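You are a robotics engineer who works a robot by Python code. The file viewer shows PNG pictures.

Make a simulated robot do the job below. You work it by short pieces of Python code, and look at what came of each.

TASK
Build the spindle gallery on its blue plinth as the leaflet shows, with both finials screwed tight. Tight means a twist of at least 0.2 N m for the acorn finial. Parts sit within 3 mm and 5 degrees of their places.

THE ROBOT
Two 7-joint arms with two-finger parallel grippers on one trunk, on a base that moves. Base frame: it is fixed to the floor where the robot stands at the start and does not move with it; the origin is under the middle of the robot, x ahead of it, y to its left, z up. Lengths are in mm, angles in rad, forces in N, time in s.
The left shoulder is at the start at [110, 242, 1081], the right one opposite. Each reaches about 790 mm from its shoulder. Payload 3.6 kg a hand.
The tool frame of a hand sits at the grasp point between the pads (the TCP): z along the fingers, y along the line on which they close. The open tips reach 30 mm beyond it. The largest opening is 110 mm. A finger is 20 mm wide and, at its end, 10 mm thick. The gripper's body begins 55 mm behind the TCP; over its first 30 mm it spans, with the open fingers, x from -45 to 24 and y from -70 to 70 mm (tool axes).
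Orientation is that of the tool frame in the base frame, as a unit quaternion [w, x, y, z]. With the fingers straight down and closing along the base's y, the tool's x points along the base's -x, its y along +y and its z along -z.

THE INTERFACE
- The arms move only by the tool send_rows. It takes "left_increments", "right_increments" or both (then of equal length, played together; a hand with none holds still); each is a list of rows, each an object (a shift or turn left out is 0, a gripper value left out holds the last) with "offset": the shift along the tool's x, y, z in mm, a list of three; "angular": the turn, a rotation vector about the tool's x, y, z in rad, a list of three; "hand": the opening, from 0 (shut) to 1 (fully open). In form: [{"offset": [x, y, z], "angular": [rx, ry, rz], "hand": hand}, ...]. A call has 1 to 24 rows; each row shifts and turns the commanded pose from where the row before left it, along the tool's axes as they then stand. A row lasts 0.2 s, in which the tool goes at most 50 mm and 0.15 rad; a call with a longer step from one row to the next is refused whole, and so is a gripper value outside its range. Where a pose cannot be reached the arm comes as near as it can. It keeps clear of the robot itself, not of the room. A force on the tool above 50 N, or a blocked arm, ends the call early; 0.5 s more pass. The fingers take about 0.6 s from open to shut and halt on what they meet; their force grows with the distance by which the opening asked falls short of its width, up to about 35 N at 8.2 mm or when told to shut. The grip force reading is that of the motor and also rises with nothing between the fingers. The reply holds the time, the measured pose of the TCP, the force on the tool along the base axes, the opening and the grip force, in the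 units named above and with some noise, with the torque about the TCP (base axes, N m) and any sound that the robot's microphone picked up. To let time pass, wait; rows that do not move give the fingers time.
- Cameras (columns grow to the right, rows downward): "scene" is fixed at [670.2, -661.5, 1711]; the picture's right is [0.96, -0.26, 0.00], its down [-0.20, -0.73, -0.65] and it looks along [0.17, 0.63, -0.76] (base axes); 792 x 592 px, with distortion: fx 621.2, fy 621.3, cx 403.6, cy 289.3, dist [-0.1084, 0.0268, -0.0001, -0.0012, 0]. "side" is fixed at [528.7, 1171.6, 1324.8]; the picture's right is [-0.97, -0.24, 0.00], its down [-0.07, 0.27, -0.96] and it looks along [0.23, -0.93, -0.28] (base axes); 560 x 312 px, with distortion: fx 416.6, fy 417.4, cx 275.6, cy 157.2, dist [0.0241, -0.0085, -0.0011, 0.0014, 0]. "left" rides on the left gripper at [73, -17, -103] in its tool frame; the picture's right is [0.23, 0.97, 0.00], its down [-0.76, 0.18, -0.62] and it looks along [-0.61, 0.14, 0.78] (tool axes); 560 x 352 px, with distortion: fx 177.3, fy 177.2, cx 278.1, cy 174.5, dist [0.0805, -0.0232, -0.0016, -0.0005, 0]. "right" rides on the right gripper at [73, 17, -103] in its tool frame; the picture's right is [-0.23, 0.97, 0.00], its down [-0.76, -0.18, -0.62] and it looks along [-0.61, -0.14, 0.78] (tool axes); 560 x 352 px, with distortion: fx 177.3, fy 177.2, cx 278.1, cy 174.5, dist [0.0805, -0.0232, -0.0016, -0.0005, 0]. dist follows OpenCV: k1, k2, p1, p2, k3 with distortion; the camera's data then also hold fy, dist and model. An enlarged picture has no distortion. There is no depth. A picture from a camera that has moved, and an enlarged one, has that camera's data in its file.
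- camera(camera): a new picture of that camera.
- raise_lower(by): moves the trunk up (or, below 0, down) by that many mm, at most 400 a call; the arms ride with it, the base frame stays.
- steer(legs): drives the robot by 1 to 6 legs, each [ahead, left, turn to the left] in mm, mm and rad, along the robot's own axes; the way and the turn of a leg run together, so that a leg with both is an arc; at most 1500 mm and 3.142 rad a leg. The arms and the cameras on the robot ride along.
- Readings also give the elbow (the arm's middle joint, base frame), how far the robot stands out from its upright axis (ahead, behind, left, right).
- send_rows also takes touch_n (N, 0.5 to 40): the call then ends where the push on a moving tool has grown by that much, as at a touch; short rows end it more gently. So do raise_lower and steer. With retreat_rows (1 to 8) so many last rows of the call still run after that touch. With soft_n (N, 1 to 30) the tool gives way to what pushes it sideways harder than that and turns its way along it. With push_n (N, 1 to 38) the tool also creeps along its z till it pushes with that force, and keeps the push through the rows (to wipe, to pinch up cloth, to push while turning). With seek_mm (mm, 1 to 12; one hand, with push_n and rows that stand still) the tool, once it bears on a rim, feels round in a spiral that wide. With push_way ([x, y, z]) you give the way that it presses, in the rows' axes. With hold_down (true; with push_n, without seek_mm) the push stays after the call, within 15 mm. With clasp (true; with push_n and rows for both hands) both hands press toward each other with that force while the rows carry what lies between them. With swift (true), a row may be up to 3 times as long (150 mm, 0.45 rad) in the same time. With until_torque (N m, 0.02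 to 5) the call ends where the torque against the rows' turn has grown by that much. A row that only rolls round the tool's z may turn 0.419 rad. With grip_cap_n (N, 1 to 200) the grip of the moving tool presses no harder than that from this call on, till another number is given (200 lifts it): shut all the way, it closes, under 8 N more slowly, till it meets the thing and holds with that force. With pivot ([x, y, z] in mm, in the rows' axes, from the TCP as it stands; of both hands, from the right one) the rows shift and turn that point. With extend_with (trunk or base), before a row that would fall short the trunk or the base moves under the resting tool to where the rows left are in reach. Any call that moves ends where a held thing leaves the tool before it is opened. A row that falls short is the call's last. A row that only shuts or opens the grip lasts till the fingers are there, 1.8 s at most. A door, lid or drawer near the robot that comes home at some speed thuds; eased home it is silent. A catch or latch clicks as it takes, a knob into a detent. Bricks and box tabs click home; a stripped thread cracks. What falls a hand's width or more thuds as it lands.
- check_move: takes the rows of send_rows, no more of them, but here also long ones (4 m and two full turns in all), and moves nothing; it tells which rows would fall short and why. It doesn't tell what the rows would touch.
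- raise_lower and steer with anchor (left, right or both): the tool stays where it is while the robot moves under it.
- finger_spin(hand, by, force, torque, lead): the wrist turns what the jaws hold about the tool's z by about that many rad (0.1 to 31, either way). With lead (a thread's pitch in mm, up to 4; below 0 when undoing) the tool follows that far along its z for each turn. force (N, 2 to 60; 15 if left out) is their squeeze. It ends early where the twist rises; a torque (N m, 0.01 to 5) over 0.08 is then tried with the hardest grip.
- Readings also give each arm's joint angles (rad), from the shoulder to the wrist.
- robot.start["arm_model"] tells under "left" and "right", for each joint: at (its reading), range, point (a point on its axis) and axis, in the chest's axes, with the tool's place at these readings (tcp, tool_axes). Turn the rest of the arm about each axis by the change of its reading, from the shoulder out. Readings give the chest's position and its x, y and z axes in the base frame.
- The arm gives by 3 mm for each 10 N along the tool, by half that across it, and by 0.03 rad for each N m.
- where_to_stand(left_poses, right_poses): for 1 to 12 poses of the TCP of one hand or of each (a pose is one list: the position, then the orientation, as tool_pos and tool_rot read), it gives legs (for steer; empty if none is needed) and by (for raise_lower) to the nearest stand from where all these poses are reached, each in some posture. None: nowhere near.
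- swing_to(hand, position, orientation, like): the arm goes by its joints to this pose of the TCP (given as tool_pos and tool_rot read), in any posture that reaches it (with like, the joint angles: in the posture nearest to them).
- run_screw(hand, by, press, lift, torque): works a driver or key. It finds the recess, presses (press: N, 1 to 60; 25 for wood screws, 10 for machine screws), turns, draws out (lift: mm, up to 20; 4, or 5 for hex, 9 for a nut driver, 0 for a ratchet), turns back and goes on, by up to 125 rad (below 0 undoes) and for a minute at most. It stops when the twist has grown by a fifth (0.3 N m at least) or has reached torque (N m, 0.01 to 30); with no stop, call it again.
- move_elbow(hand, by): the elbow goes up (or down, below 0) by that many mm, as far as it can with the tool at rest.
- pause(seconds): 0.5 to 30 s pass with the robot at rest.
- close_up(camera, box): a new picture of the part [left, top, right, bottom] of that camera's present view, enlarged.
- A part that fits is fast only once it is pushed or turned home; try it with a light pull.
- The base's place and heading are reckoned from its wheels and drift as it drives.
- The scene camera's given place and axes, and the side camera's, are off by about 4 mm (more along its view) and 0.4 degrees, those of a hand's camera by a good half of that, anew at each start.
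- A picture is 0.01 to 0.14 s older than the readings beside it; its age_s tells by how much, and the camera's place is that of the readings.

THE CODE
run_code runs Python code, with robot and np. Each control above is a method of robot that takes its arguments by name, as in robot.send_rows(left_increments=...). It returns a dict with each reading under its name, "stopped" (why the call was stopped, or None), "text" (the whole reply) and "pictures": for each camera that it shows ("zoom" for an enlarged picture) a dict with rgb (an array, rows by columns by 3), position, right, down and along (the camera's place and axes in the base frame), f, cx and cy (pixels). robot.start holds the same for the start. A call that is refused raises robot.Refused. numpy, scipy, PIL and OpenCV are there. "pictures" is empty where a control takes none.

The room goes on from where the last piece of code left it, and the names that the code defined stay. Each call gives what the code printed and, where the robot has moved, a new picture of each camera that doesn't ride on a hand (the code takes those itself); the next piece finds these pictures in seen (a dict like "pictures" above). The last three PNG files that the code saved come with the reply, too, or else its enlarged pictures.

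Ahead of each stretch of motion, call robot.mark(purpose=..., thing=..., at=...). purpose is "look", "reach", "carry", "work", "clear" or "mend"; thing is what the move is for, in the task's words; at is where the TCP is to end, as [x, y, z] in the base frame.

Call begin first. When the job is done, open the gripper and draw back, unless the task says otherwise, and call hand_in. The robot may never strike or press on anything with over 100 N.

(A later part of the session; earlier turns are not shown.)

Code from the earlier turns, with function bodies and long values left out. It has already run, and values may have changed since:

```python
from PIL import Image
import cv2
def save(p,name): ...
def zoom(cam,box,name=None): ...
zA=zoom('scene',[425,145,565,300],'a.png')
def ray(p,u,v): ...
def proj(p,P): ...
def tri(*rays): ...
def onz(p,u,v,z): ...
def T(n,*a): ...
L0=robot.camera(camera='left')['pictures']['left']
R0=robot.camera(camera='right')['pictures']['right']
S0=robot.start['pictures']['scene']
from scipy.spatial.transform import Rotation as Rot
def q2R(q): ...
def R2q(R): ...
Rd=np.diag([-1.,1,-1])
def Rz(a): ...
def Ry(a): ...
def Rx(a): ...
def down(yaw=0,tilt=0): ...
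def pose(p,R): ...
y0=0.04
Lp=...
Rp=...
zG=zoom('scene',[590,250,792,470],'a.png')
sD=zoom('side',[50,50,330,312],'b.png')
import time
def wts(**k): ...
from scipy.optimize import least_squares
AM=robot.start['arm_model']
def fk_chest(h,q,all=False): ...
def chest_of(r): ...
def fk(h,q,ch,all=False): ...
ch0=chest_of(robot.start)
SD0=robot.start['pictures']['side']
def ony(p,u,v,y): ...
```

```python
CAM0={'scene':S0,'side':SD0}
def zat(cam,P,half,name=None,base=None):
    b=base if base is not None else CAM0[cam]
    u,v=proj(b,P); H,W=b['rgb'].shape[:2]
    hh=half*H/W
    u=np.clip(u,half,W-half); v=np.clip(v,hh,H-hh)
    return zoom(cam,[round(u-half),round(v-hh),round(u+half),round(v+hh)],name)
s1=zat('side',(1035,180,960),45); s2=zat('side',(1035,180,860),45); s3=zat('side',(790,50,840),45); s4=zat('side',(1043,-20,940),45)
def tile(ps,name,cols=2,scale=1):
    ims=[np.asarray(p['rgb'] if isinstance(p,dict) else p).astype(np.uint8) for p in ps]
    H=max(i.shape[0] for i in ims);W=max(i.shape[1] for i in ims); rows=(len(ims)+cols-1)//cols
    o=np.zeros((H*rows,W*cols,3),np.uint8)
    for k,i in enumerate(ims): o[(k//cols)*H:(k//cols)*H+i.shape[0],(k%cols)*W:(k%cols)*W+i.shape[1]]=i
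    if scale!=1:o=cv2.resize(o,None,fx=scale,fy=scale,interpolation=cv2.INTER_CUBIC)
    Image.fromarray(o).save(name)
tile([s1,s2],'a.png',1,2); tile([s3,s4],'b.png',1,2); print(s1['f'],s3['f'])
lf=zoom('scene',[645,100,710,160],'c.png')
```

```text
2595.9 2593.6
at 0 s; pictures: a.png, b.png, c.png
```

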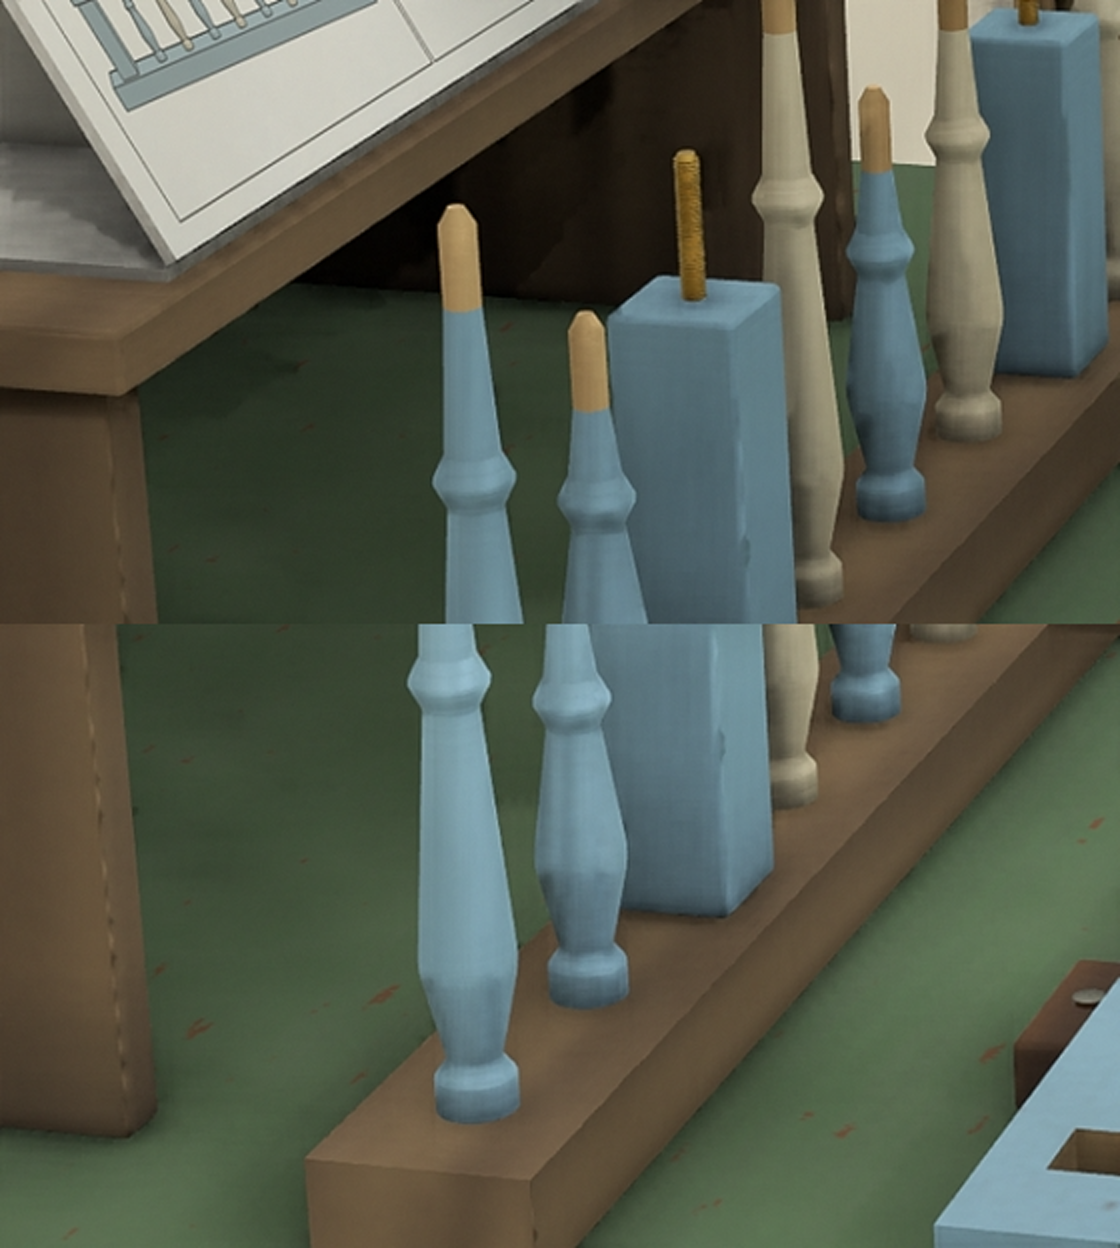

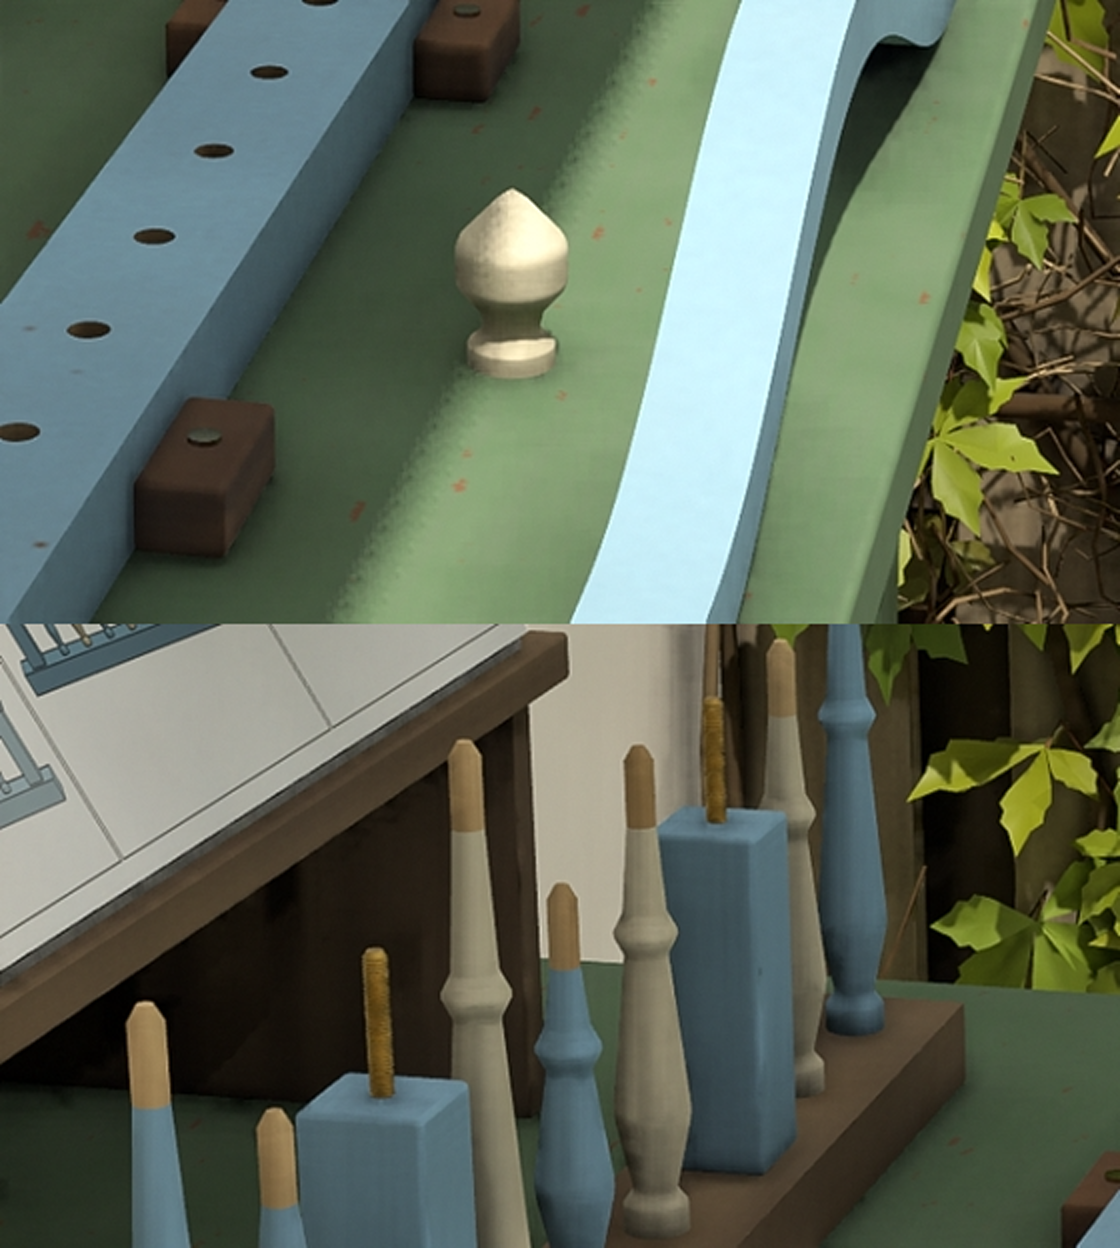

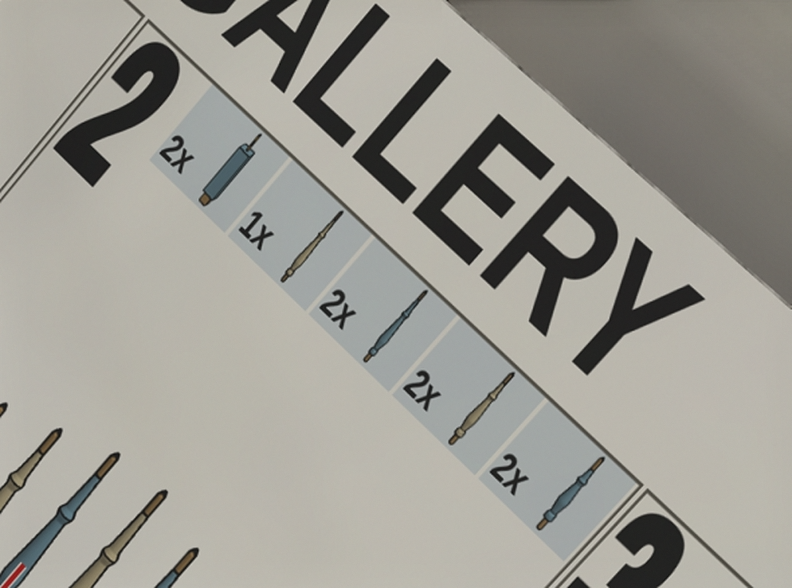

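```python
def prof(n,p,y,u1,u2,v,off=0):
    a=ony(p,u1/2,(v-off)/2,y);b=ony(p,u2/2,(v-off)/2,y)
    o,d=ray(p,(u1+u2)/4,(v-off)/2); m=(a+b)/2
    w=np.linalg.norm(np.cross(a-b,d)); print(n,'z %.1f x %.1f dia %.1f'%(m[2],m[0],w))
prof('r1 tip',s1,213,448,464,206);prof('r1 pin top',s1,213,438,477,224);prof('r1 pin bot',s1,213,442,482,307);prof('r1 above collar',s1,213,444,500,455);prof('r1 collar',s1,213,433,517,482)
prof('r1 belly',s2,213,419,518,955,624);prof('r1 foot',s2,213,436,520,1103,624)
prof('r2 tip',s1,151.5,578,594,312);prof('r2 collar',s1,151.5,557,637,500);prof('r2 belly',s2,151.5,535,628,855,624);prof('r2 foot',s2,151.5,550,629,992,624)
prof('r3 stud',s1,90,674,699,152);prof('r3 studbase',s1,90,682,706,298)
prof('r4 tip',s4,28,458,472,741,624);prof('r4 collar',s4,28,441,513,995,624)
prof('r6 tip',s4,-95,632,646,745,624);prof('r6 collar',s4,-95,613,678,936,624);prof('r6 belly',s4,-95,616,692,1112,624);prof('r6 foot',s4,-95,626,691,1225,624)
prof('fin tip',s3,3,511,513,188);prof('fin top of band',s3,3,456,568,250);prof('fin bot of band',s3,3,456,568,278);prof('fin neck',s3,3,482,542,325);prof('fin foot',s3,3,468,556,361)
def ik(h,P,R,q0,ch,w=0.5):
    rg=np.array(AM[h]['range']); q0=np.clip(q0,rg[:,0]+1e-3,rg[:,1]-1e-3)
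    def f(q):
        p,r=fk(h,q,ch); return np.r_[p-P,300*Rot.from_matrix(r@R.T).as_rotvec(),w*(q-q0)]
    s=least_squares(f,q0,bounds=(rg[:,0],rg[:,1])); return s.x,np.linalg.norm(s.fun[:6])
def rows_between(P0,R0,P1,R1,n,hand=None):
    dr=Rot.from_matrix(R0.T@R1).as_rotvec(); rows=[]
    for i in range(n):
        Ri=R0@Rot.from_rotvec(dr*i/n).as_matrix()
        row={'offset':[float(x) for x in Ri.T@(np.array(P1,float)-P0)/n],'angular':[float(x) for x in dr/n]}
        if hand is not None: row['hand']=hand
        rows.append(row)
    return rows
ST=robot.start
def cur(h,r=None):
    r=r or ST; return np.array(r[h+'_tool_pos']),q2R(r[h+'_tool_rot'])
def chk(h,wps):
    P,R=cur(h); rows=[]
    for p,r in wps:
        rows+=rows_between(P,R,p,r,1); P,R=np.array(p,float),r
    return robot.check_move(**{h+'_increments':rows})['text']
for bx in (420,450):
    B=np.array([bx,-60,0.]); Rb=Rz(0.04)
    loc=lambda p:Rb.T@(np.array(p,float)-B)
    print(bx,'L',chk('left',[(loc(p),down(0)) for p in [(1039,90,1060),(1039,90,940),(890,208,980),(1041,28,1060),(1041,28,960),(899,-41,1000),(1034,213,960),(1036,151,910)]]))
    print(bx,'R',chk('right',[(loc(p),down(0)) for p in [(1049,-157,1060),(1049,-157,940),(910,-290,980),(1047,-95,1040),(1047,-95,930),(894,78,1000),(1044,-33,1000),(1044,-33,910)]]))
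    for yw in (-1.57,1.57):
        print(bx,'rail L',yw,chk('left',[(loc(p),down(yw)) for p in [(800,-57,1000),(747,-57,885),(747,-57,1060),(900,-41,1080),(900,-41,1020)]]))
        print(bx,'rail R',yw,chk('right',[(loc(p),down(yw)) for p in [(800,-57,1000),(747,-57,885),(747,-57,1060),(900,-41,1080),(900,-41,1020)]]))
```

```text
r1 tip z 994.0 x 1039.2 dia 3.3
r1 pin top z 990.0 x 1039.1 dia 8.1
r1 pin bot z 971.3 x 1039.4 dia 8.3
r1 above collar z 937.7 x 1039.5 dia 11.8
r1 collar z 931.5 x 1039.2 dia 17.7
r1 belly z 868.0 x 1039.3 dia 21.2
r1 foot z 832.5 x 1039.5 dia 18.1
r2 tip z 950.0 x 1041.4 dia 3.5
r2 collar z 904.6 x 1041.6 dia 17.9
r2 belly z 866.8 x 1041.6 dia 21.0
r2 foot z 832.6 x 1041.8 dia 18.0
r3 stud z 969.6 x 1043.8 dia 5.8
r3 studbase z 933.2 x 1044.0 dia 5.6
r4 tip z 1004.9 x 1046.2 dia 3.4
r4 collar z 939.5 x 1046.4 dia 17.7
r6 tip z 972.5 x 1051.2 dia 3.7
r6 collar z 918.7 x 1051.6 dia 17.6
r6 belly z 868.1 x 1051.2 dia 20.7
r6 foot z 835.1 x 1051.3 dia 17.9
fin tip z 851.8 x 813.5 dia 0.5
fin top of band z 835.3 x 813.5 dia 27.9
fin bot of band z 827.8 x 813.5 dia 27.9
fin neck z 815.2 x 813.5 dia 15.0
fin foot z 805.4 x 813.5 dia 22.1
420 L every row is in reach
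420 R right hand would fall short: row 1, 6 (row 1: joint 7 at its end (1 is at the shoulder); short by 20.0 mm and 0.0 rad; another posture of the arm reaches the last pose; with extend_with the robot looks for a place from which the rows are in reach)
420 rail L -1.57 every row is in reach
420 rail R -1.57 every row is in reach
420 rail L 1.57 left hand would fall short: row 1, 2, 3, 4, 5 (row 1: joint 5, 7 at its end (1 is at the shoulder); short by 15.0 mm and 0.105 rad; another posture of the arm reaches the last pose; with extend_with the robot looks for a place from which the rows are in reach)
420 rail R 1.57 right hand would fall short: row 1, 2, 3, 4, 5 (row 1: joint 7 at its end (1 is at the shoulder); short by 109.0 mm and 0.873 rad; another posture of the arm reaches the last pose; with extend_with the robot looks for a place from which the rows are in reach)
450 L every row is in reach
450 R right hand would fall short: row 6 (row 6: the arm would meet the other arm; short by 43.0 mm and 0.0 rad; another posture of the arm reaches the last pose; with extend_with the robot looks for a place from which the rows are in reach)
450 rail L -1.57 left hand would fall short: row 2, 3 (row 2: the arm would meet the robot's body; short by 12.0 mm and 0.0 rad; another posture of the arm reaches the last pose; with extend_with the robot looks for a place from which the rows are in reach)
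450 rail R -1.57 right hand would fall short: row 2, 3 (row 2: the arm would meet the robot's body; short by 12.0 mm and 0.0 rad; another posture of the arm reaches the last pose; with extend_with the robot looks for a place from which the rows are in reach)
450 rail L 1.57 left hand would fall short: row 1, 2, 3, 4, 5 (row 1: joint 5, 7 at its end (1 is at the shoulder); short by 22.0 mm and 0.14 rad; another posture of the arm reaches the last pose; with extend_with the robot looks for a place from which the rows are in reach)
450 rail R 1.57 right hand would fall short: row 1, 2, 3, 4, 5 (row 1: joint 7 at its end (1 is at the shoulder); short by 94.0 mm and 0.75 rad; another posture of the arm reaches the last pose; with extend_with the robot looks for a place from which the rows are in reach)
at 0 s; pictures: scene, side
```

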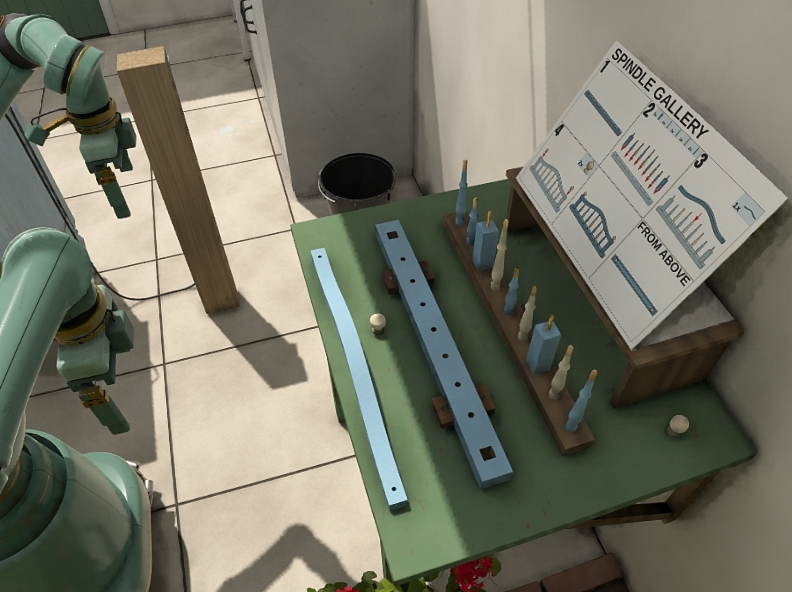

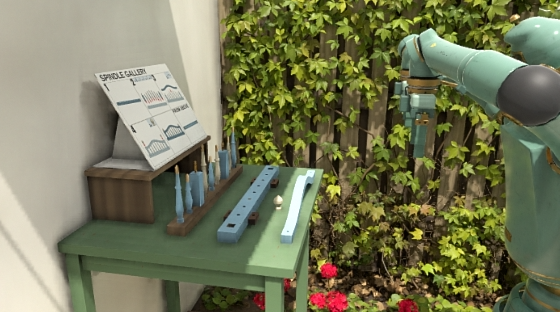

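```python
PT={'sqL':(889.8,207.8,833.2),'h1':(892.3,137.6,834),'h2':(894.7,77.9,834.4),'h3':(897.2,18.2,834.6),'h4':(899.6,-41.6,835.1),'h5':(902.1,-101.2,835.3),'h6':(904.6,-160.7,835.5),'h7':(907.2,-220.6,836),'sqR':(909.9,-290.5,836.1),
'railL':(737.3,191.7,827.9),'railR':(757.4,-305.7,831.1)}
TIP={'t1':(1034.06,213.33,991.13),'t2':(1036.37,151.56,947.59),'t3':(1039.02,89.75,966.56),'t4':(1041.51,28.45,1002.03),'t5':(1043.92,-33.54,948.14),'t6':(1046.72,-95.,969.08),'t7':(1049.12,-157.4,967.93),'t8':(1051.88,-219.01,970.1),'t9':(1054.81,-279.75,991.75)}
from scipy import ndimage as ndi
def hole_px(p,uv,rad,dbg=None):
    """centre of the non-blue blob nearest uv, enclosed by blue"""
    im=np.asarray(p['rgb']).astype(np.float32); H,W=im.shape[:2]
    u0,v0=int(max(0,uv[0]-rad)),int(max(0,uv[1]-rad)); u1,v1=int(min(W,uv[0]+rad)),int(min(H,uv[1]+rad))
    if u1-u0<6 or v1-v0<6: return None
    k=4; c=cv2.resize(im[v0:v1,u0:u1],None,fx=k,fy=k,interpolation=cv2.INTER_CUBIC); b=c[...,2]
    blue=(c[...,2]>c[...,0]*1.15)&(c[...,2]>c[...,1]*1.0)&(b>50)
    if blue.sum()<50: return None
    hi=np.median(b[blue]); m=b<hi*0.6
    lab,n=ndi.label(m); best=None
    for i,s in enumerate(ndi.find_objects(lab)):
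        if s[0].start==0 or s[1].start==0 or s[0].stop==m.shape[0] or s[1].stop==m.shape[1]: continue
        mm=ndi.binary_fill_holes(lab==i+1)
        if mm.sum()<12*k*k: continue
        vv,uu=np.nonzero(mm); cu,cv_=(uu.mean()+.5)/k-.5+u0,(vv.mean()+.5)/k-.5+v0
        d=np.hypot(cu-uv[0],cv_-uv[1])
        if best is None or d<best[0]: best=(d,cu,cv_,mm)
    if best is None: return None
    cs=cv2.findContours(best[3].astype(np.uint8),cv2.RETR_EXTERNAL,cv2.CHAIN_APPROX_NONE)[0][0][:,0,:]
    cont=(cs+.5)/k-.5+[u0,v0]
    if dbg is not None:
        d=np.clip(c,0,255).astype(np.uint8).copy(); cv2.drawContours(d,[cs],-1,(255,0,0),1); dbg.append(cv2.resize(d,(160,160)))
    return np.array(best[1:3]),cont
def hole_ctr(p,P,rad_mm,dbg=None):
    uv=proj(p,P); dist=np.linalg.norm(np.array(P)-p['position'])
    r=hole_px(p,uv,rad_mm*p['f']/((np.array(P)-p['position'])@p['along']),dbg)
    if r is None: return None
    W=np.array([onz(p,u,v,P[2]) for u,v in r[1][::2]]); M=cv2.moments(W[:,:2].astype(np.float32)-np.float32(P[:2]))
    c=np.array([M['m10']/M['m00']+P[0],M['m01']/M['m00']+P[1],P[2]])
    return proj(p,c),c,M['m00']
REF={}; OBS=[]; dbg=[]
for cam,dx in (('scene',-5),('side',5)):
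    for n,P in PT.items():
        P=np.array(P)+[dx,0,0]; z=zat(cam,P,60 if cam=='scene' else 45); REF[cam,n]=z
        r=hole_ctr(z,P,22 if n.startswith('sq') else 12,dbg)
        if r is None: print(cam,n,None); continue
        OBS.append((cam,n,{k:v for k,v in z.items() if k!='rgb'},r[0])); print(cam,n,r[1],'size %.2f'%(np.sqrt(r[2]) if n.startswith('sq') else 2*np.sqrt(r[2]/np.pi)))
tile(dbg,'a.png',8)
crops=[];CR={}
for cam,dx in (('scene',-5),('side',5)):
    for n,P in TIP.items():
        P=np.array(P)+[dx,0,0]; z=zat(cam,P-[0,0,20],60 if cam=='scene' else 45); REF[cam,n]=z
        u,v=np.round(proj(z,P)).astype(int); CR[cam,n]=(u-25,v-20)
        crops.append(cv2.resize(np.asarray(z['rgb'])[v-20:v+30,u-25:u+25].astype(np.uint8),None,fx=4,fy=4,interpolation=cv2.INTER_CUBIC))
tile(crops,'b.png',6)
T('bucket',(L0,322,195),(R0,428,142)); print(onz(S0,350,578,300),onz(S0,350,578,100),onz(R0,222,20,0),onz(R0,275,170,0),onz(R0,372,83,0),onz(R0,286,110,0))
```

```text
scene sqL [885.03 205.39 833.2 ] size 20.26
scene h1 [887.56 135.57 834.  ] size 10.17
scene h2 [889.9   75.96 834.4 ] size 10.19
scene h3 [892.29  16.44 834.6 ] size 10.20
scene h4 [894.64 -43.43 835.1 ] size 10.23
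scene h5 [ 897.06 -102.87  835.3 ] size 10.23
scene h6 [ 899.43 -162.51  835.5 ] size 10.25
scene h7 [ 901.74 -222.21  836.  ] size 10.23
scene sqR [ 904.48 -291.72  836.1 ] size 20.38
scene railL [733.49 190.75 827.9 ] size 6.81
scene railR [ 752.85 -306.28  831.1 ] size 6.90
side sqL [895.84 203.51 833.2 ] size 20.45
side h1 [898.29 134.28 834.  ] size 10.16
side h2 [900.74  74.42 834.4 ] size 10.10
side h3 [903.34  14.17 834.6 ] size 10.11
side h4 [905.71 -45.25 835.1 ] size 10.04
side h5 [ 908.28 -105.65  835.3 ] size 10.08
side h6 [ 910.94 -165.94  835.5 ] size 10.00
side h7 [ 913.25 -225.42  836.  ] size 9.83
side sqR [ 916.4  -295.88  836.1 ] size 20.20
side railL [741.46 190.8  827.9 ] size 6.42
side railR [ 762.61 -306.49  831.1 ] size 5.74
bucket [1217.32  705.43  142.85] [79.2 79.2]
[ 658.42 -265.2   300.  ] [ 656.75 -209.03  100.  ] [ 278.92 -424.84    0.  ] [1227.05 -392.7     0.  ] [736.49 318.     0.  ] [ 766.03 -204.66    0.  ]
at 0 s; pictures: a.png, b.png
```

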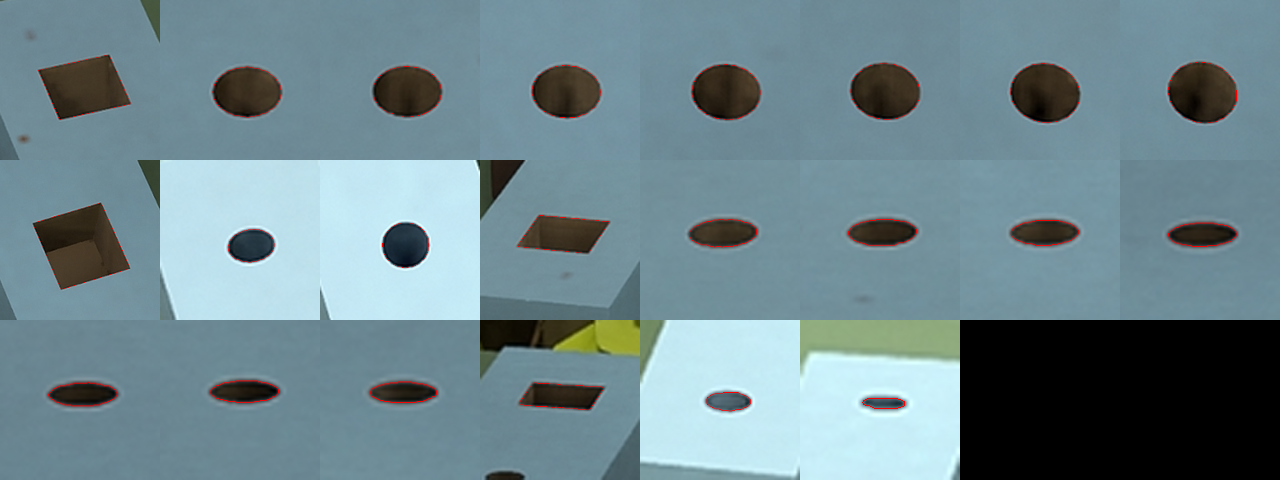

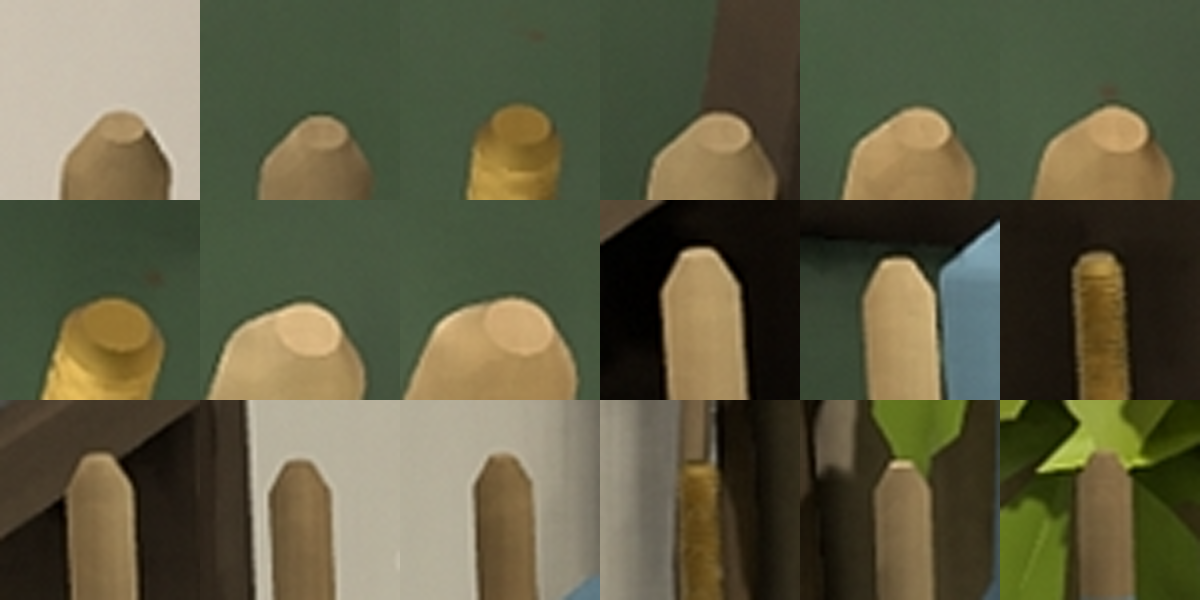

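```python
tp={'scene':[(121,127),(324,133),(520,126),(724,132),(922,128),(1120,129),(112,325),(307,330),(518,327)],
'side':[(701,251),(897,261),(1098,256),(99,456),(299,463),(501,457),(697,463),(901,465),(1105,454)]}
lite=lambda z:{k:v for k,v in z.items() if k!='rgb'}
for cam in tp:
    for n,(u,v) in zip(TIP,tp[cam]):
        uv=np.array(CR[cam,n])+(np.array([u%200,v%200])+.5)/4-.5
        OBS.append((cam,n,lite(REF[cam,n]),uv))
a=zoom('right',[170,0,330,180]); b=zoom('left',[70,0,260,140]); c=zoom('scene',[290,530,520,592],'b.png')
tile([a,b],'a.png',1,1.6); Rfl,Lfl=a,b
```

```text
at 0 s; pictures: b.png, a.png
```

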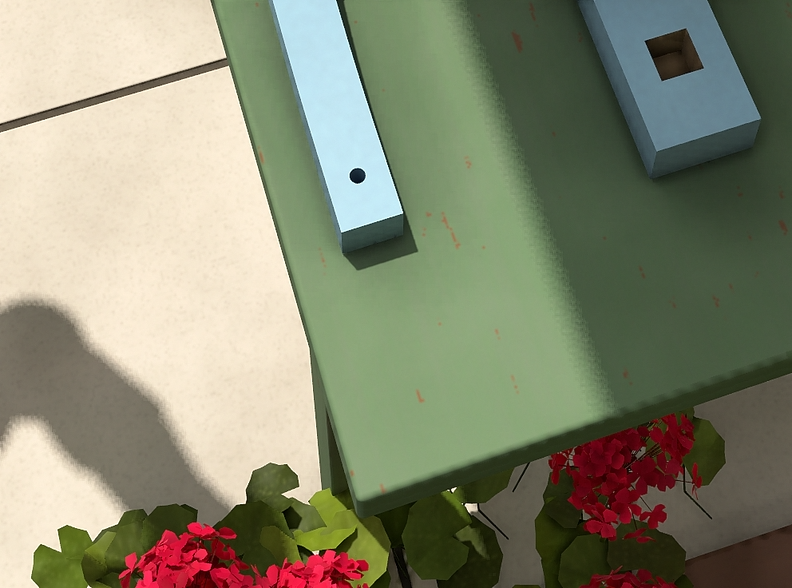

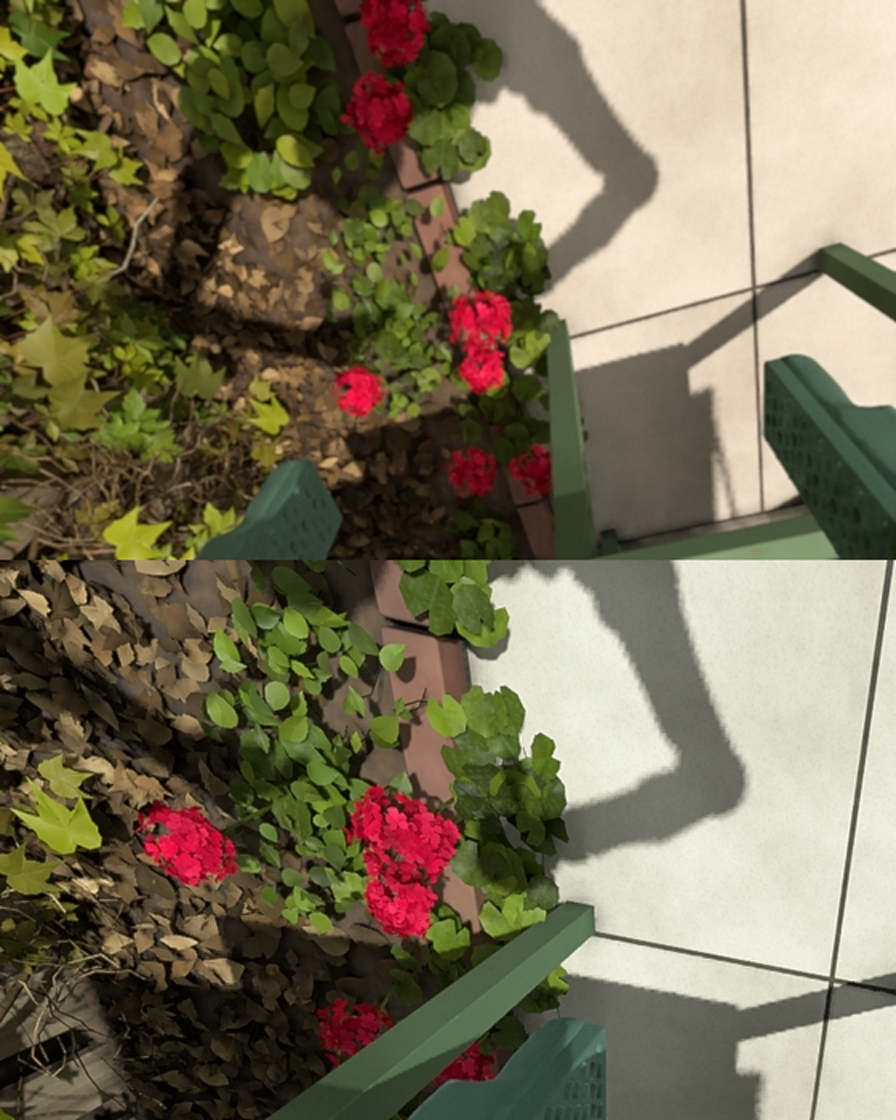

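```python
def TT(n,r,l): return T(n,(Rfl,r[0]/1.6,r[1]/1.6),(Lfl,l[0]/1.6,(l[1]-560)/1.6))
print(Rfl['rgb'].shape)
TT('leg foot corner',(566,321),(594,906))
TT('flower A',(482,318),(405,835)); TT('flower B',(482,370),(400,907)); TT('flower C',(359,392),(187,845))
TT('brick joint',(445,181),(462,640)); TT('brick joint in',(404,190),(385,622))
TT('leaf',(527,212),(540,735)); TT('leaf2',(490,152),(508,628)); TT('leaf3',(550,280),(567,830)); TT('leaf4',(465,230),(447,716))
TT('tile cross',(753,289),(833,979))
for u,v in [(501,60),(490,152),(540,225),(550,280)]: print([onz(Rfl,u/1.6,v/1.6,z) for z in (100,200)])
for u,v in [(100,453),(128,458),(141,472),(150,492),(151,540),(148,585)]: print('base',[onz(S0,u,v,z) for z in (100,200)])
zb=zoom('scene',[0,420,400,592],'a.png'); zr=zoom('right',[150,0,420,110],'b.png')
```

```text
(350, 560, 3)
leg foot corner [ 742.75 -191.89   10.34] [0. 0.]
flower A [ 628.11 -310.13  272.37] [3.6 3.6]
flower B [ 713.24 -336.55  256.81] [3.8 3.8]
flower C [ 692.16 -539.76  279.89] [1.7 1.7]
brick joint [ 465.5  -350.1    -2.46] [1.6 1.6]
brick joint in [ 461.03 -413.06   49.8 ] [5. 5.]
leaf [ 525.7  -216.34  121.77] [1.6 1.6]
leaf2 [ 435.21 -253.8    99.09] [0.5 0.5]
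leaf3 [ 637.68 -203.55   81.29] [5.2 5.2]
leaf4 [ 529.56 -321.07  121.64] [3.4 3.4]
tile cross [770.85 171.73  -2.  ] [0.9 0.9]
[array([ 332.45, -207.99,  100.  ]), array([ 335.41, -203.99,  200.  ])]
[array([ 434.62, -253.72,  100.  ]), array([ 428.15, -245.5 ,  200.  ])]
[array([ 550.7 , -200.92,  100.  ]), array([ 533.5 , -197.58,  200.  ])]
[array([ 638.34, -203.16,  100.  ]), array([ 613.05, -199.6 ,  200.  ])]
base [array([ 35.64, 301.43, 100.  ]), array([ 75.03, 241.66, 200.  ])]
base [array([115.93, 265.73, 100.  ]), array([150.33, 208.17, 200.  ])]
base [array([152.08, 213.12, 100.  ]), array([184.24, 158.83, 200.  ])]
base [array([175.56, 147.08, 100.  ]), array([206.26,  96.89, 200.  ])]
base [array([174.19,  11.83, 100.  ]), array([204.98, -29.97, 200.  ])]
base [array([ 162.62, -102.4 ,  100.  ]), array([ 194.13, -137.11,  200.  ])]
at 0 s; pictures: a.png, b.png
```

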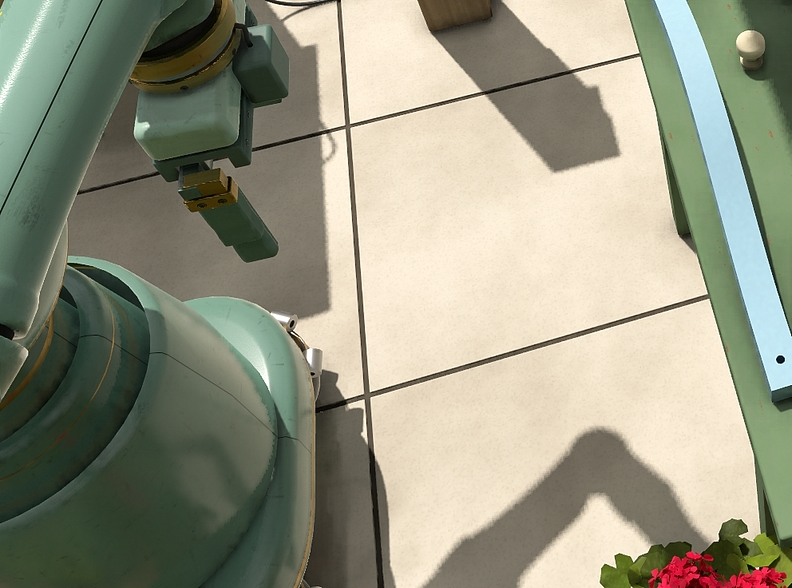

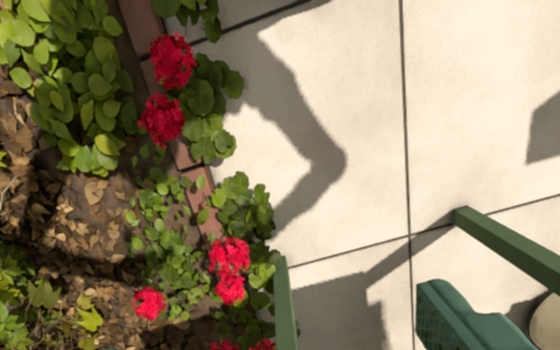

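```python
for bx in (430,445):
    B=np.array([bx,55,0.]); Rb=Rz(0.04)
    loc=lambda p:Rb.T@(np.array(p,float)-B)
    print(bx,'L',chk('left',[(loc(p),down(0)) for p in [(1039,90,1040),(1039,90,940),(890,208,980),(1034,213,1040),(1034,213,945),(897,18,990),(1036,151,1000),(1036,151,910)]]))
    print(bx,'R',chk('right',[(loc(p),down(0)) for p in [(1041,28,1050),(1041,28,955),(900,-41,1000),(1049,-157,1030),(1049,-157,940),(910,-290,980),(910,-290,940),(1055,-280,1040),(1047,-95,1040),(1047,-95,930),(894,78,1000),(1044,-33,1000),(1044,-33,910)]]))
    for yw in (-1.57,):
        print(bx,'rail L',yw,chk('left',[(loc(p),down(yw)) for p in [(800,-57,1000),(747,-57,885),(747,-57,1060),(900,-41,1080),(900,-41,1020)]]))
        print(bx,'rail R',yw,chk('right',[(loc(p),down(yw)) for p in [(800,-57,1000),(747,-57,885),(747,-57,1060),(900,-41,1080),(900,-41,1020)]]))
B=np.array([435,55,0.])
for h,ps in (('right',[(1041,28,1050),(1041,28,955),(900,-41,1000),(1049,-157,940),(910,-290,940),(1055,-280,1040)]),('left',[(1039,90,940),(890,208,980),(1034,213,1040),(897,18,990)])):
    q=np.array(ST[h+'_joint angles'])
    for p in ps:
        q1,e=ik(h,loc(p),down(0),q,ch0); print(h,p,q1,round(e,1),fk(h,q1,ch0,True)[2][3])
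```

```text
430 L every row is in reach
430 R right hand would fall short: row 4, 5, 8, 9 (row 4: joint 7 at its end (1 is at the shoulder); short by 28.0 mm and 0.0 rad; another posture of the arm reaches the last pose; with extend_with the robot looks for a place from which the rows are in reach)
430 rail L -1.57 left hand would fall short: row 1, 2, 3, 4, 5 (row 1: the arm would meet the other arm; short by 31.0 mm and 0.14 rad; the last pose is in reach with the trunk moved by 100.0 mm; with extend_with the robot looks for a place from which the rows are in reach)
430 rail R -1.57 right hand would fall short: row 2, 3 (row 2: joint 4 at its end (1 is at the shoulder); short by 22.0 mm and 0.0 rad; another posture of the arm reaches the last pose; with extend_with the robot looks for a place from which the rows are in reach)
445 L every row is in reach
445 R right hand would fall short: row 4, 8, 9 (row 4: joint 7 at its end (1 is at the shoulder); short by 15.0 mm and 0.0 rad; another posture of the arm reaches the last pose; with extend_with the robot looks for a place from which the rows are in reach)
445 rail L -1.57 left hand would fall short: row 1, 2, 3, 4, 5 (row 1: the arm would meet the other arm; short by 35.0 mm and 0.157 rad; the last pose is in reach with the trunk moved by -150.0 mm; with extend_with the robot looks for a place from which the rows are in reach)
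445 rail R -1.57 right hand would fall short: row 2, 3 (row 2: joint 4 at its end (1 is at the shoulder); short by 52.0 mm and 0.0 rad; another posture of the arm reaches the last pose; with extend_with the robot looks for a place from which the rows are in reach)
right (1041, 28, 1050) [ 2.22  0.12 -1.75  1.01 -1.87  2.06 -2.96] 0.0 [ 400.87 -252.77 1198.76]
right (1041, 28, 955) [ 2.05  0.18 -1.74  1.16 -1.92  1.87 -2.78] 0.0 [ 415.77 -270.7  1145.65]
right (900, -41, 1000) [ 2.17  0.58 -1.63  1.94 -1.89  1.94 -2.42] 0.0 [ 371.27 -389.34 1174.36]
right (1049, -157, 940) [ 2.07  0.64 -1.81  1.4  -1.94  1.84 -2.99] 0.0 [ 371.05 -406.45 1139.67]
right (910, -290, 940) [ 2.48  1.22 -2.19  2.   -1.94  1.8  -3.  ] 0.0 [ 222.93 -527.65 1147.21]
right (1055, -280, 1040) [ 2.61  0.75 -2.39  1.52 -1.57  1.59 -3.  ] 61.9 [ 296.43 -439.91 1238.92]
left (1039, 90, 940) [ 2.02  0.06 -1.76  1.06  2.41 -1.84  1.55] 0.0 [ 418.45  232.1  1137.77]
left (890, 208, 980) [ 2.18  0.65 -1.7   1.99  2.46 -1.86  1.91] 0.0 [ 360.74  406.33 1171.65]
left (1034, 213, 1040) [ 2.18  0.37 -1.69  1.21  2.6  -2.1   1.55] 0.0 [ 393.59  326.59 1184.68]
left (897, 18, 990) [ 2.21  0.05 -1.7   1.55  2.51 -1.78  2.01] 0.0 [ 401.42  227.51 1197.02]
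at 0 s; pictures: scene, side
```

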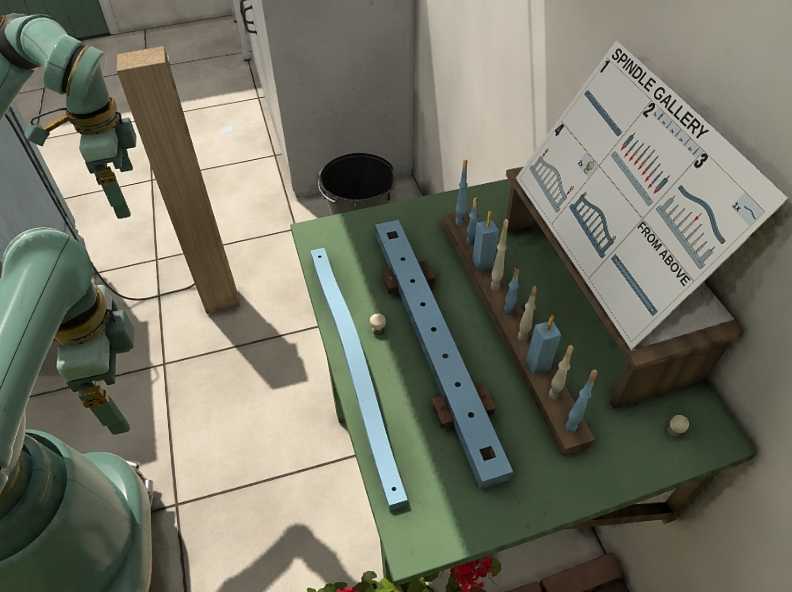

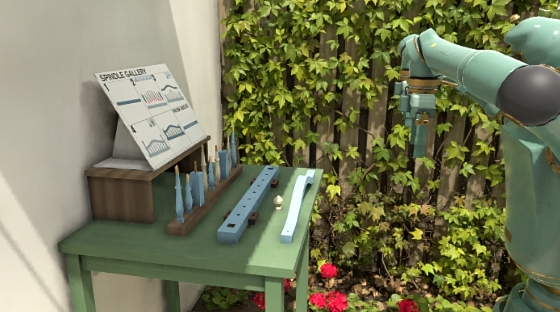

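```python
robot.mark(purpose='reach',thing='posts and spindles on the table',at=[880,-100,1081])
ST=robot.steer(legs=[[140,58,0],[295,0,0.04]])
print(ST['text'])
def hcam(h): return robot.camera(camera=h)['pictures'][h]
L1=hcam('left');R1=hcam('right'); tile([L1,R1],'a.png',1,1.7)
```

```text
time_s: 6.6
left_tool_pos: [866.5, 273.5, 1093.4]
left_tool_rot: [-0.001, -0.02, 1.0, -0.001]
left_force: [-0.1, 0.0, 0.1]
left_torque: [0.01, 0.01, 0.01]
left_opening: 109.8
left_grasp_force: 0.1
left_joint angles: [2.494, 0.791, -1.714, 1.941, 2.861, -2.124, 1.89]
left_elbow: [716.4, 516.9, 1226.7]
right_tool_pos: [881.7, -102.3, 1080.4]
right_tool_rot: [-0.002, -0.018, 1.0, 0.001]
right_force: [0.8, -0.1, 0.3]
right_torque: [0.05, 0.01, 0.0]
right_opening: 109.9
right_grasp_force: 0.1
right_joint angles: [2.4, 0.77, -1.632, 1.957, -1.799, 2.143, -2.669]
right_elbow: [770.8, -359.1, 1213.8]
trunk travel left (down, up): [-199.0, 564.0]
robot x, y, heading: [438.5, 59.2, 0.036]
stands out: [495.0, 328.0, 509.0, 501.0]
chest position: [527.2, 67.4, 1086.2]
chest axes: [[0.9667, 0.0353, -0.2534], [-0.0365, 0.9993, 0.0001], [0.2532, 0.0092, 0.9674]]
at 7 s; pictures: scene, side, a.png
```

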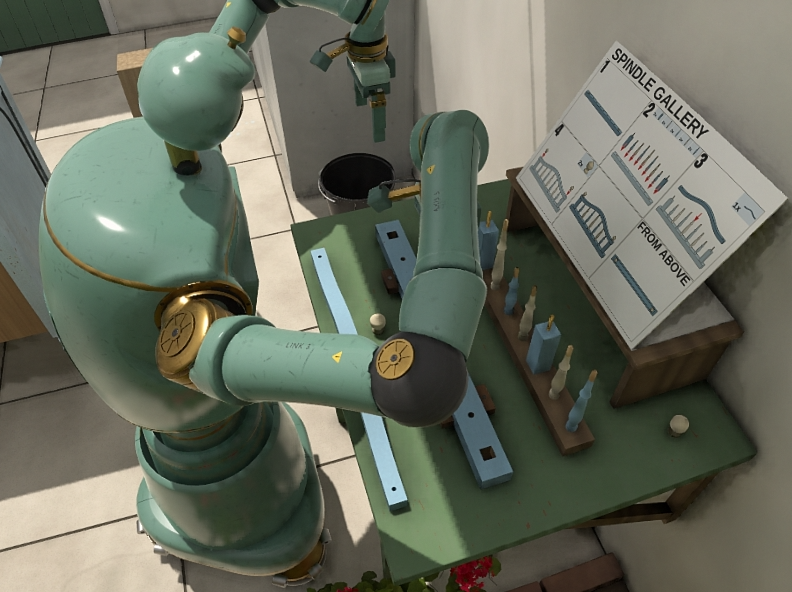

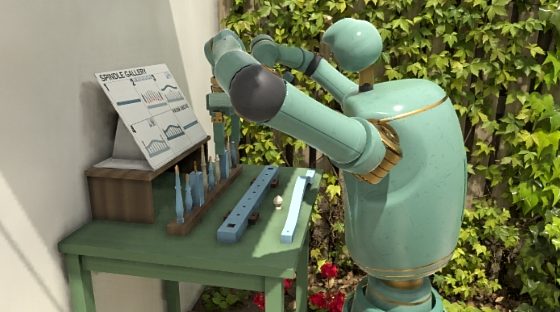

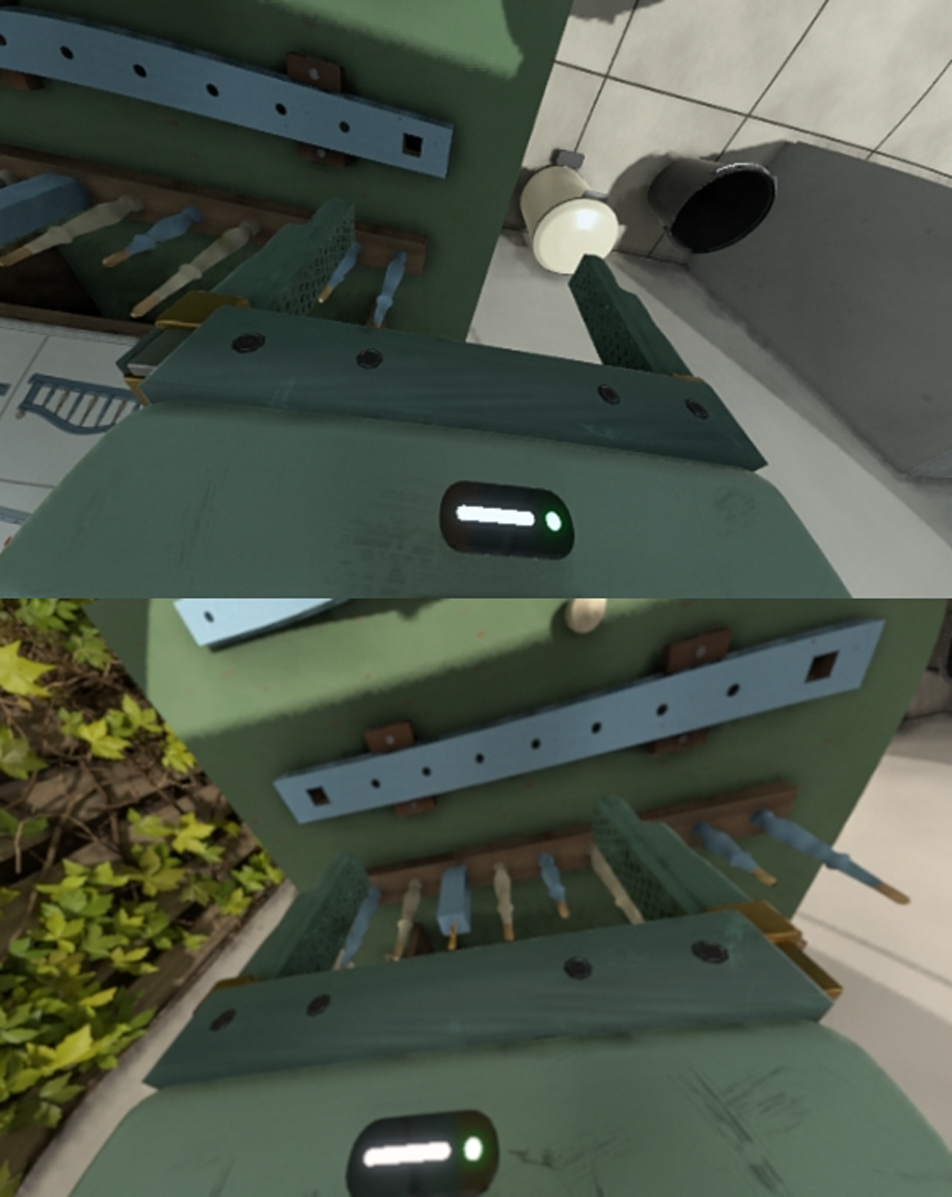

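```python
def camR(p): return np.array([p['right'],p['down'],p['along']]).T
def meanpose(ps):
    return np.mean([p['position'] for p in ps],0),Rot.from_matrix([camR(p) for p in ps]).mean().as_matrix()
def setpose(p,C,R):
    q=dict(p); q['position']=C; q['right'],q['down'],q['along']=R.T; return q
rr=[robot.camera(camera='right') for i in range(12)]
print(rr[0].keys())
ps=[r['pictures']['right'] for r in rr]; C,R=meanpose(ps)
print(np.std([p['position'] for p in ps],0),1000*np.std([Rot.from_matrix(camR(p)@R.T).as_rotvec() for p in ps],0))
dbg=[];V1={}
for h,b,names in (('left',L1,['sqL','h1','h2','h3','h4','h5']),('right',R1,['sqL','h1','h2','h3','h4','h5','h6','h7','sqR','railR'])):
    for n in names:
        z=zat(h,PT[n],45,base=b); r=hole_ctr(z,np.array(PT[n]),24 if n.startswith('sq') else 18,dbg)
        print(h,n,None if r is None else r[1],z['f']); V1[h,n]=(z,None if r is None else r[0])
tile(dbg,'a.png',8)
crops=[]
for h,b,names in (('left',L1,['t2','t4','t5','t6']),('right',R1,['t1','t2','t5','t6'])):
    for n in names:
        z=zat(h,TIP[n],45,base=b); V1[h,n]=(z,None); im=np.asarray(z['rgb']).astype(np.uint8).copy(); u,v=proj(z,TIP[n]); cv2.drawMarker(im,(int(u),int(v)),(255,0,0),0,8); crops.append(im)
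tile(crops,'b.png',2)
```

```text
dict_keys(['stopped', 'text', 'taken', 'pictures'])
[0. 0. 0.] [0. 0. 0.]
left sqL [888.49 213.23 833.2 ] 1129.4
left h1 [890.78 143.95 834.  ] 1124.2
left h2 [892.92  84.77 834.4 ] 1143.5
left h3 [894.97  25.44 834.6 ] 1154.3
left h4 [896.99 -33.44 835.1 ] 1159.5
left h5 [899.08 -92.41 835.3 ] 1022.5
right sqL [885.16 211.16 833.2 ] 1140.0
right h1 [887.43 140.84 834.  ] 1150.6
right h2 [889.48  80.85 834.4 ] 1124.2
right h3 [891.59  21.12 834.6 ] 1141.7
right h4 [893.61 -38.66 835.1 ] 1126.1
right h5 [895.74 -98.21 835.3 ] 1116.5
right h6 [ 897.84 -157.74  835.5 ] 1119.7
right h7 [ 899.79 -217.18  836.  ] 1126.0
right sqR [ 902.25 -286.49  836.1 ] 1102.3
right railR [ 751.46 -299.86  831.1 ] 1148.9
at 7 s; pictures: a.png, b.png
```

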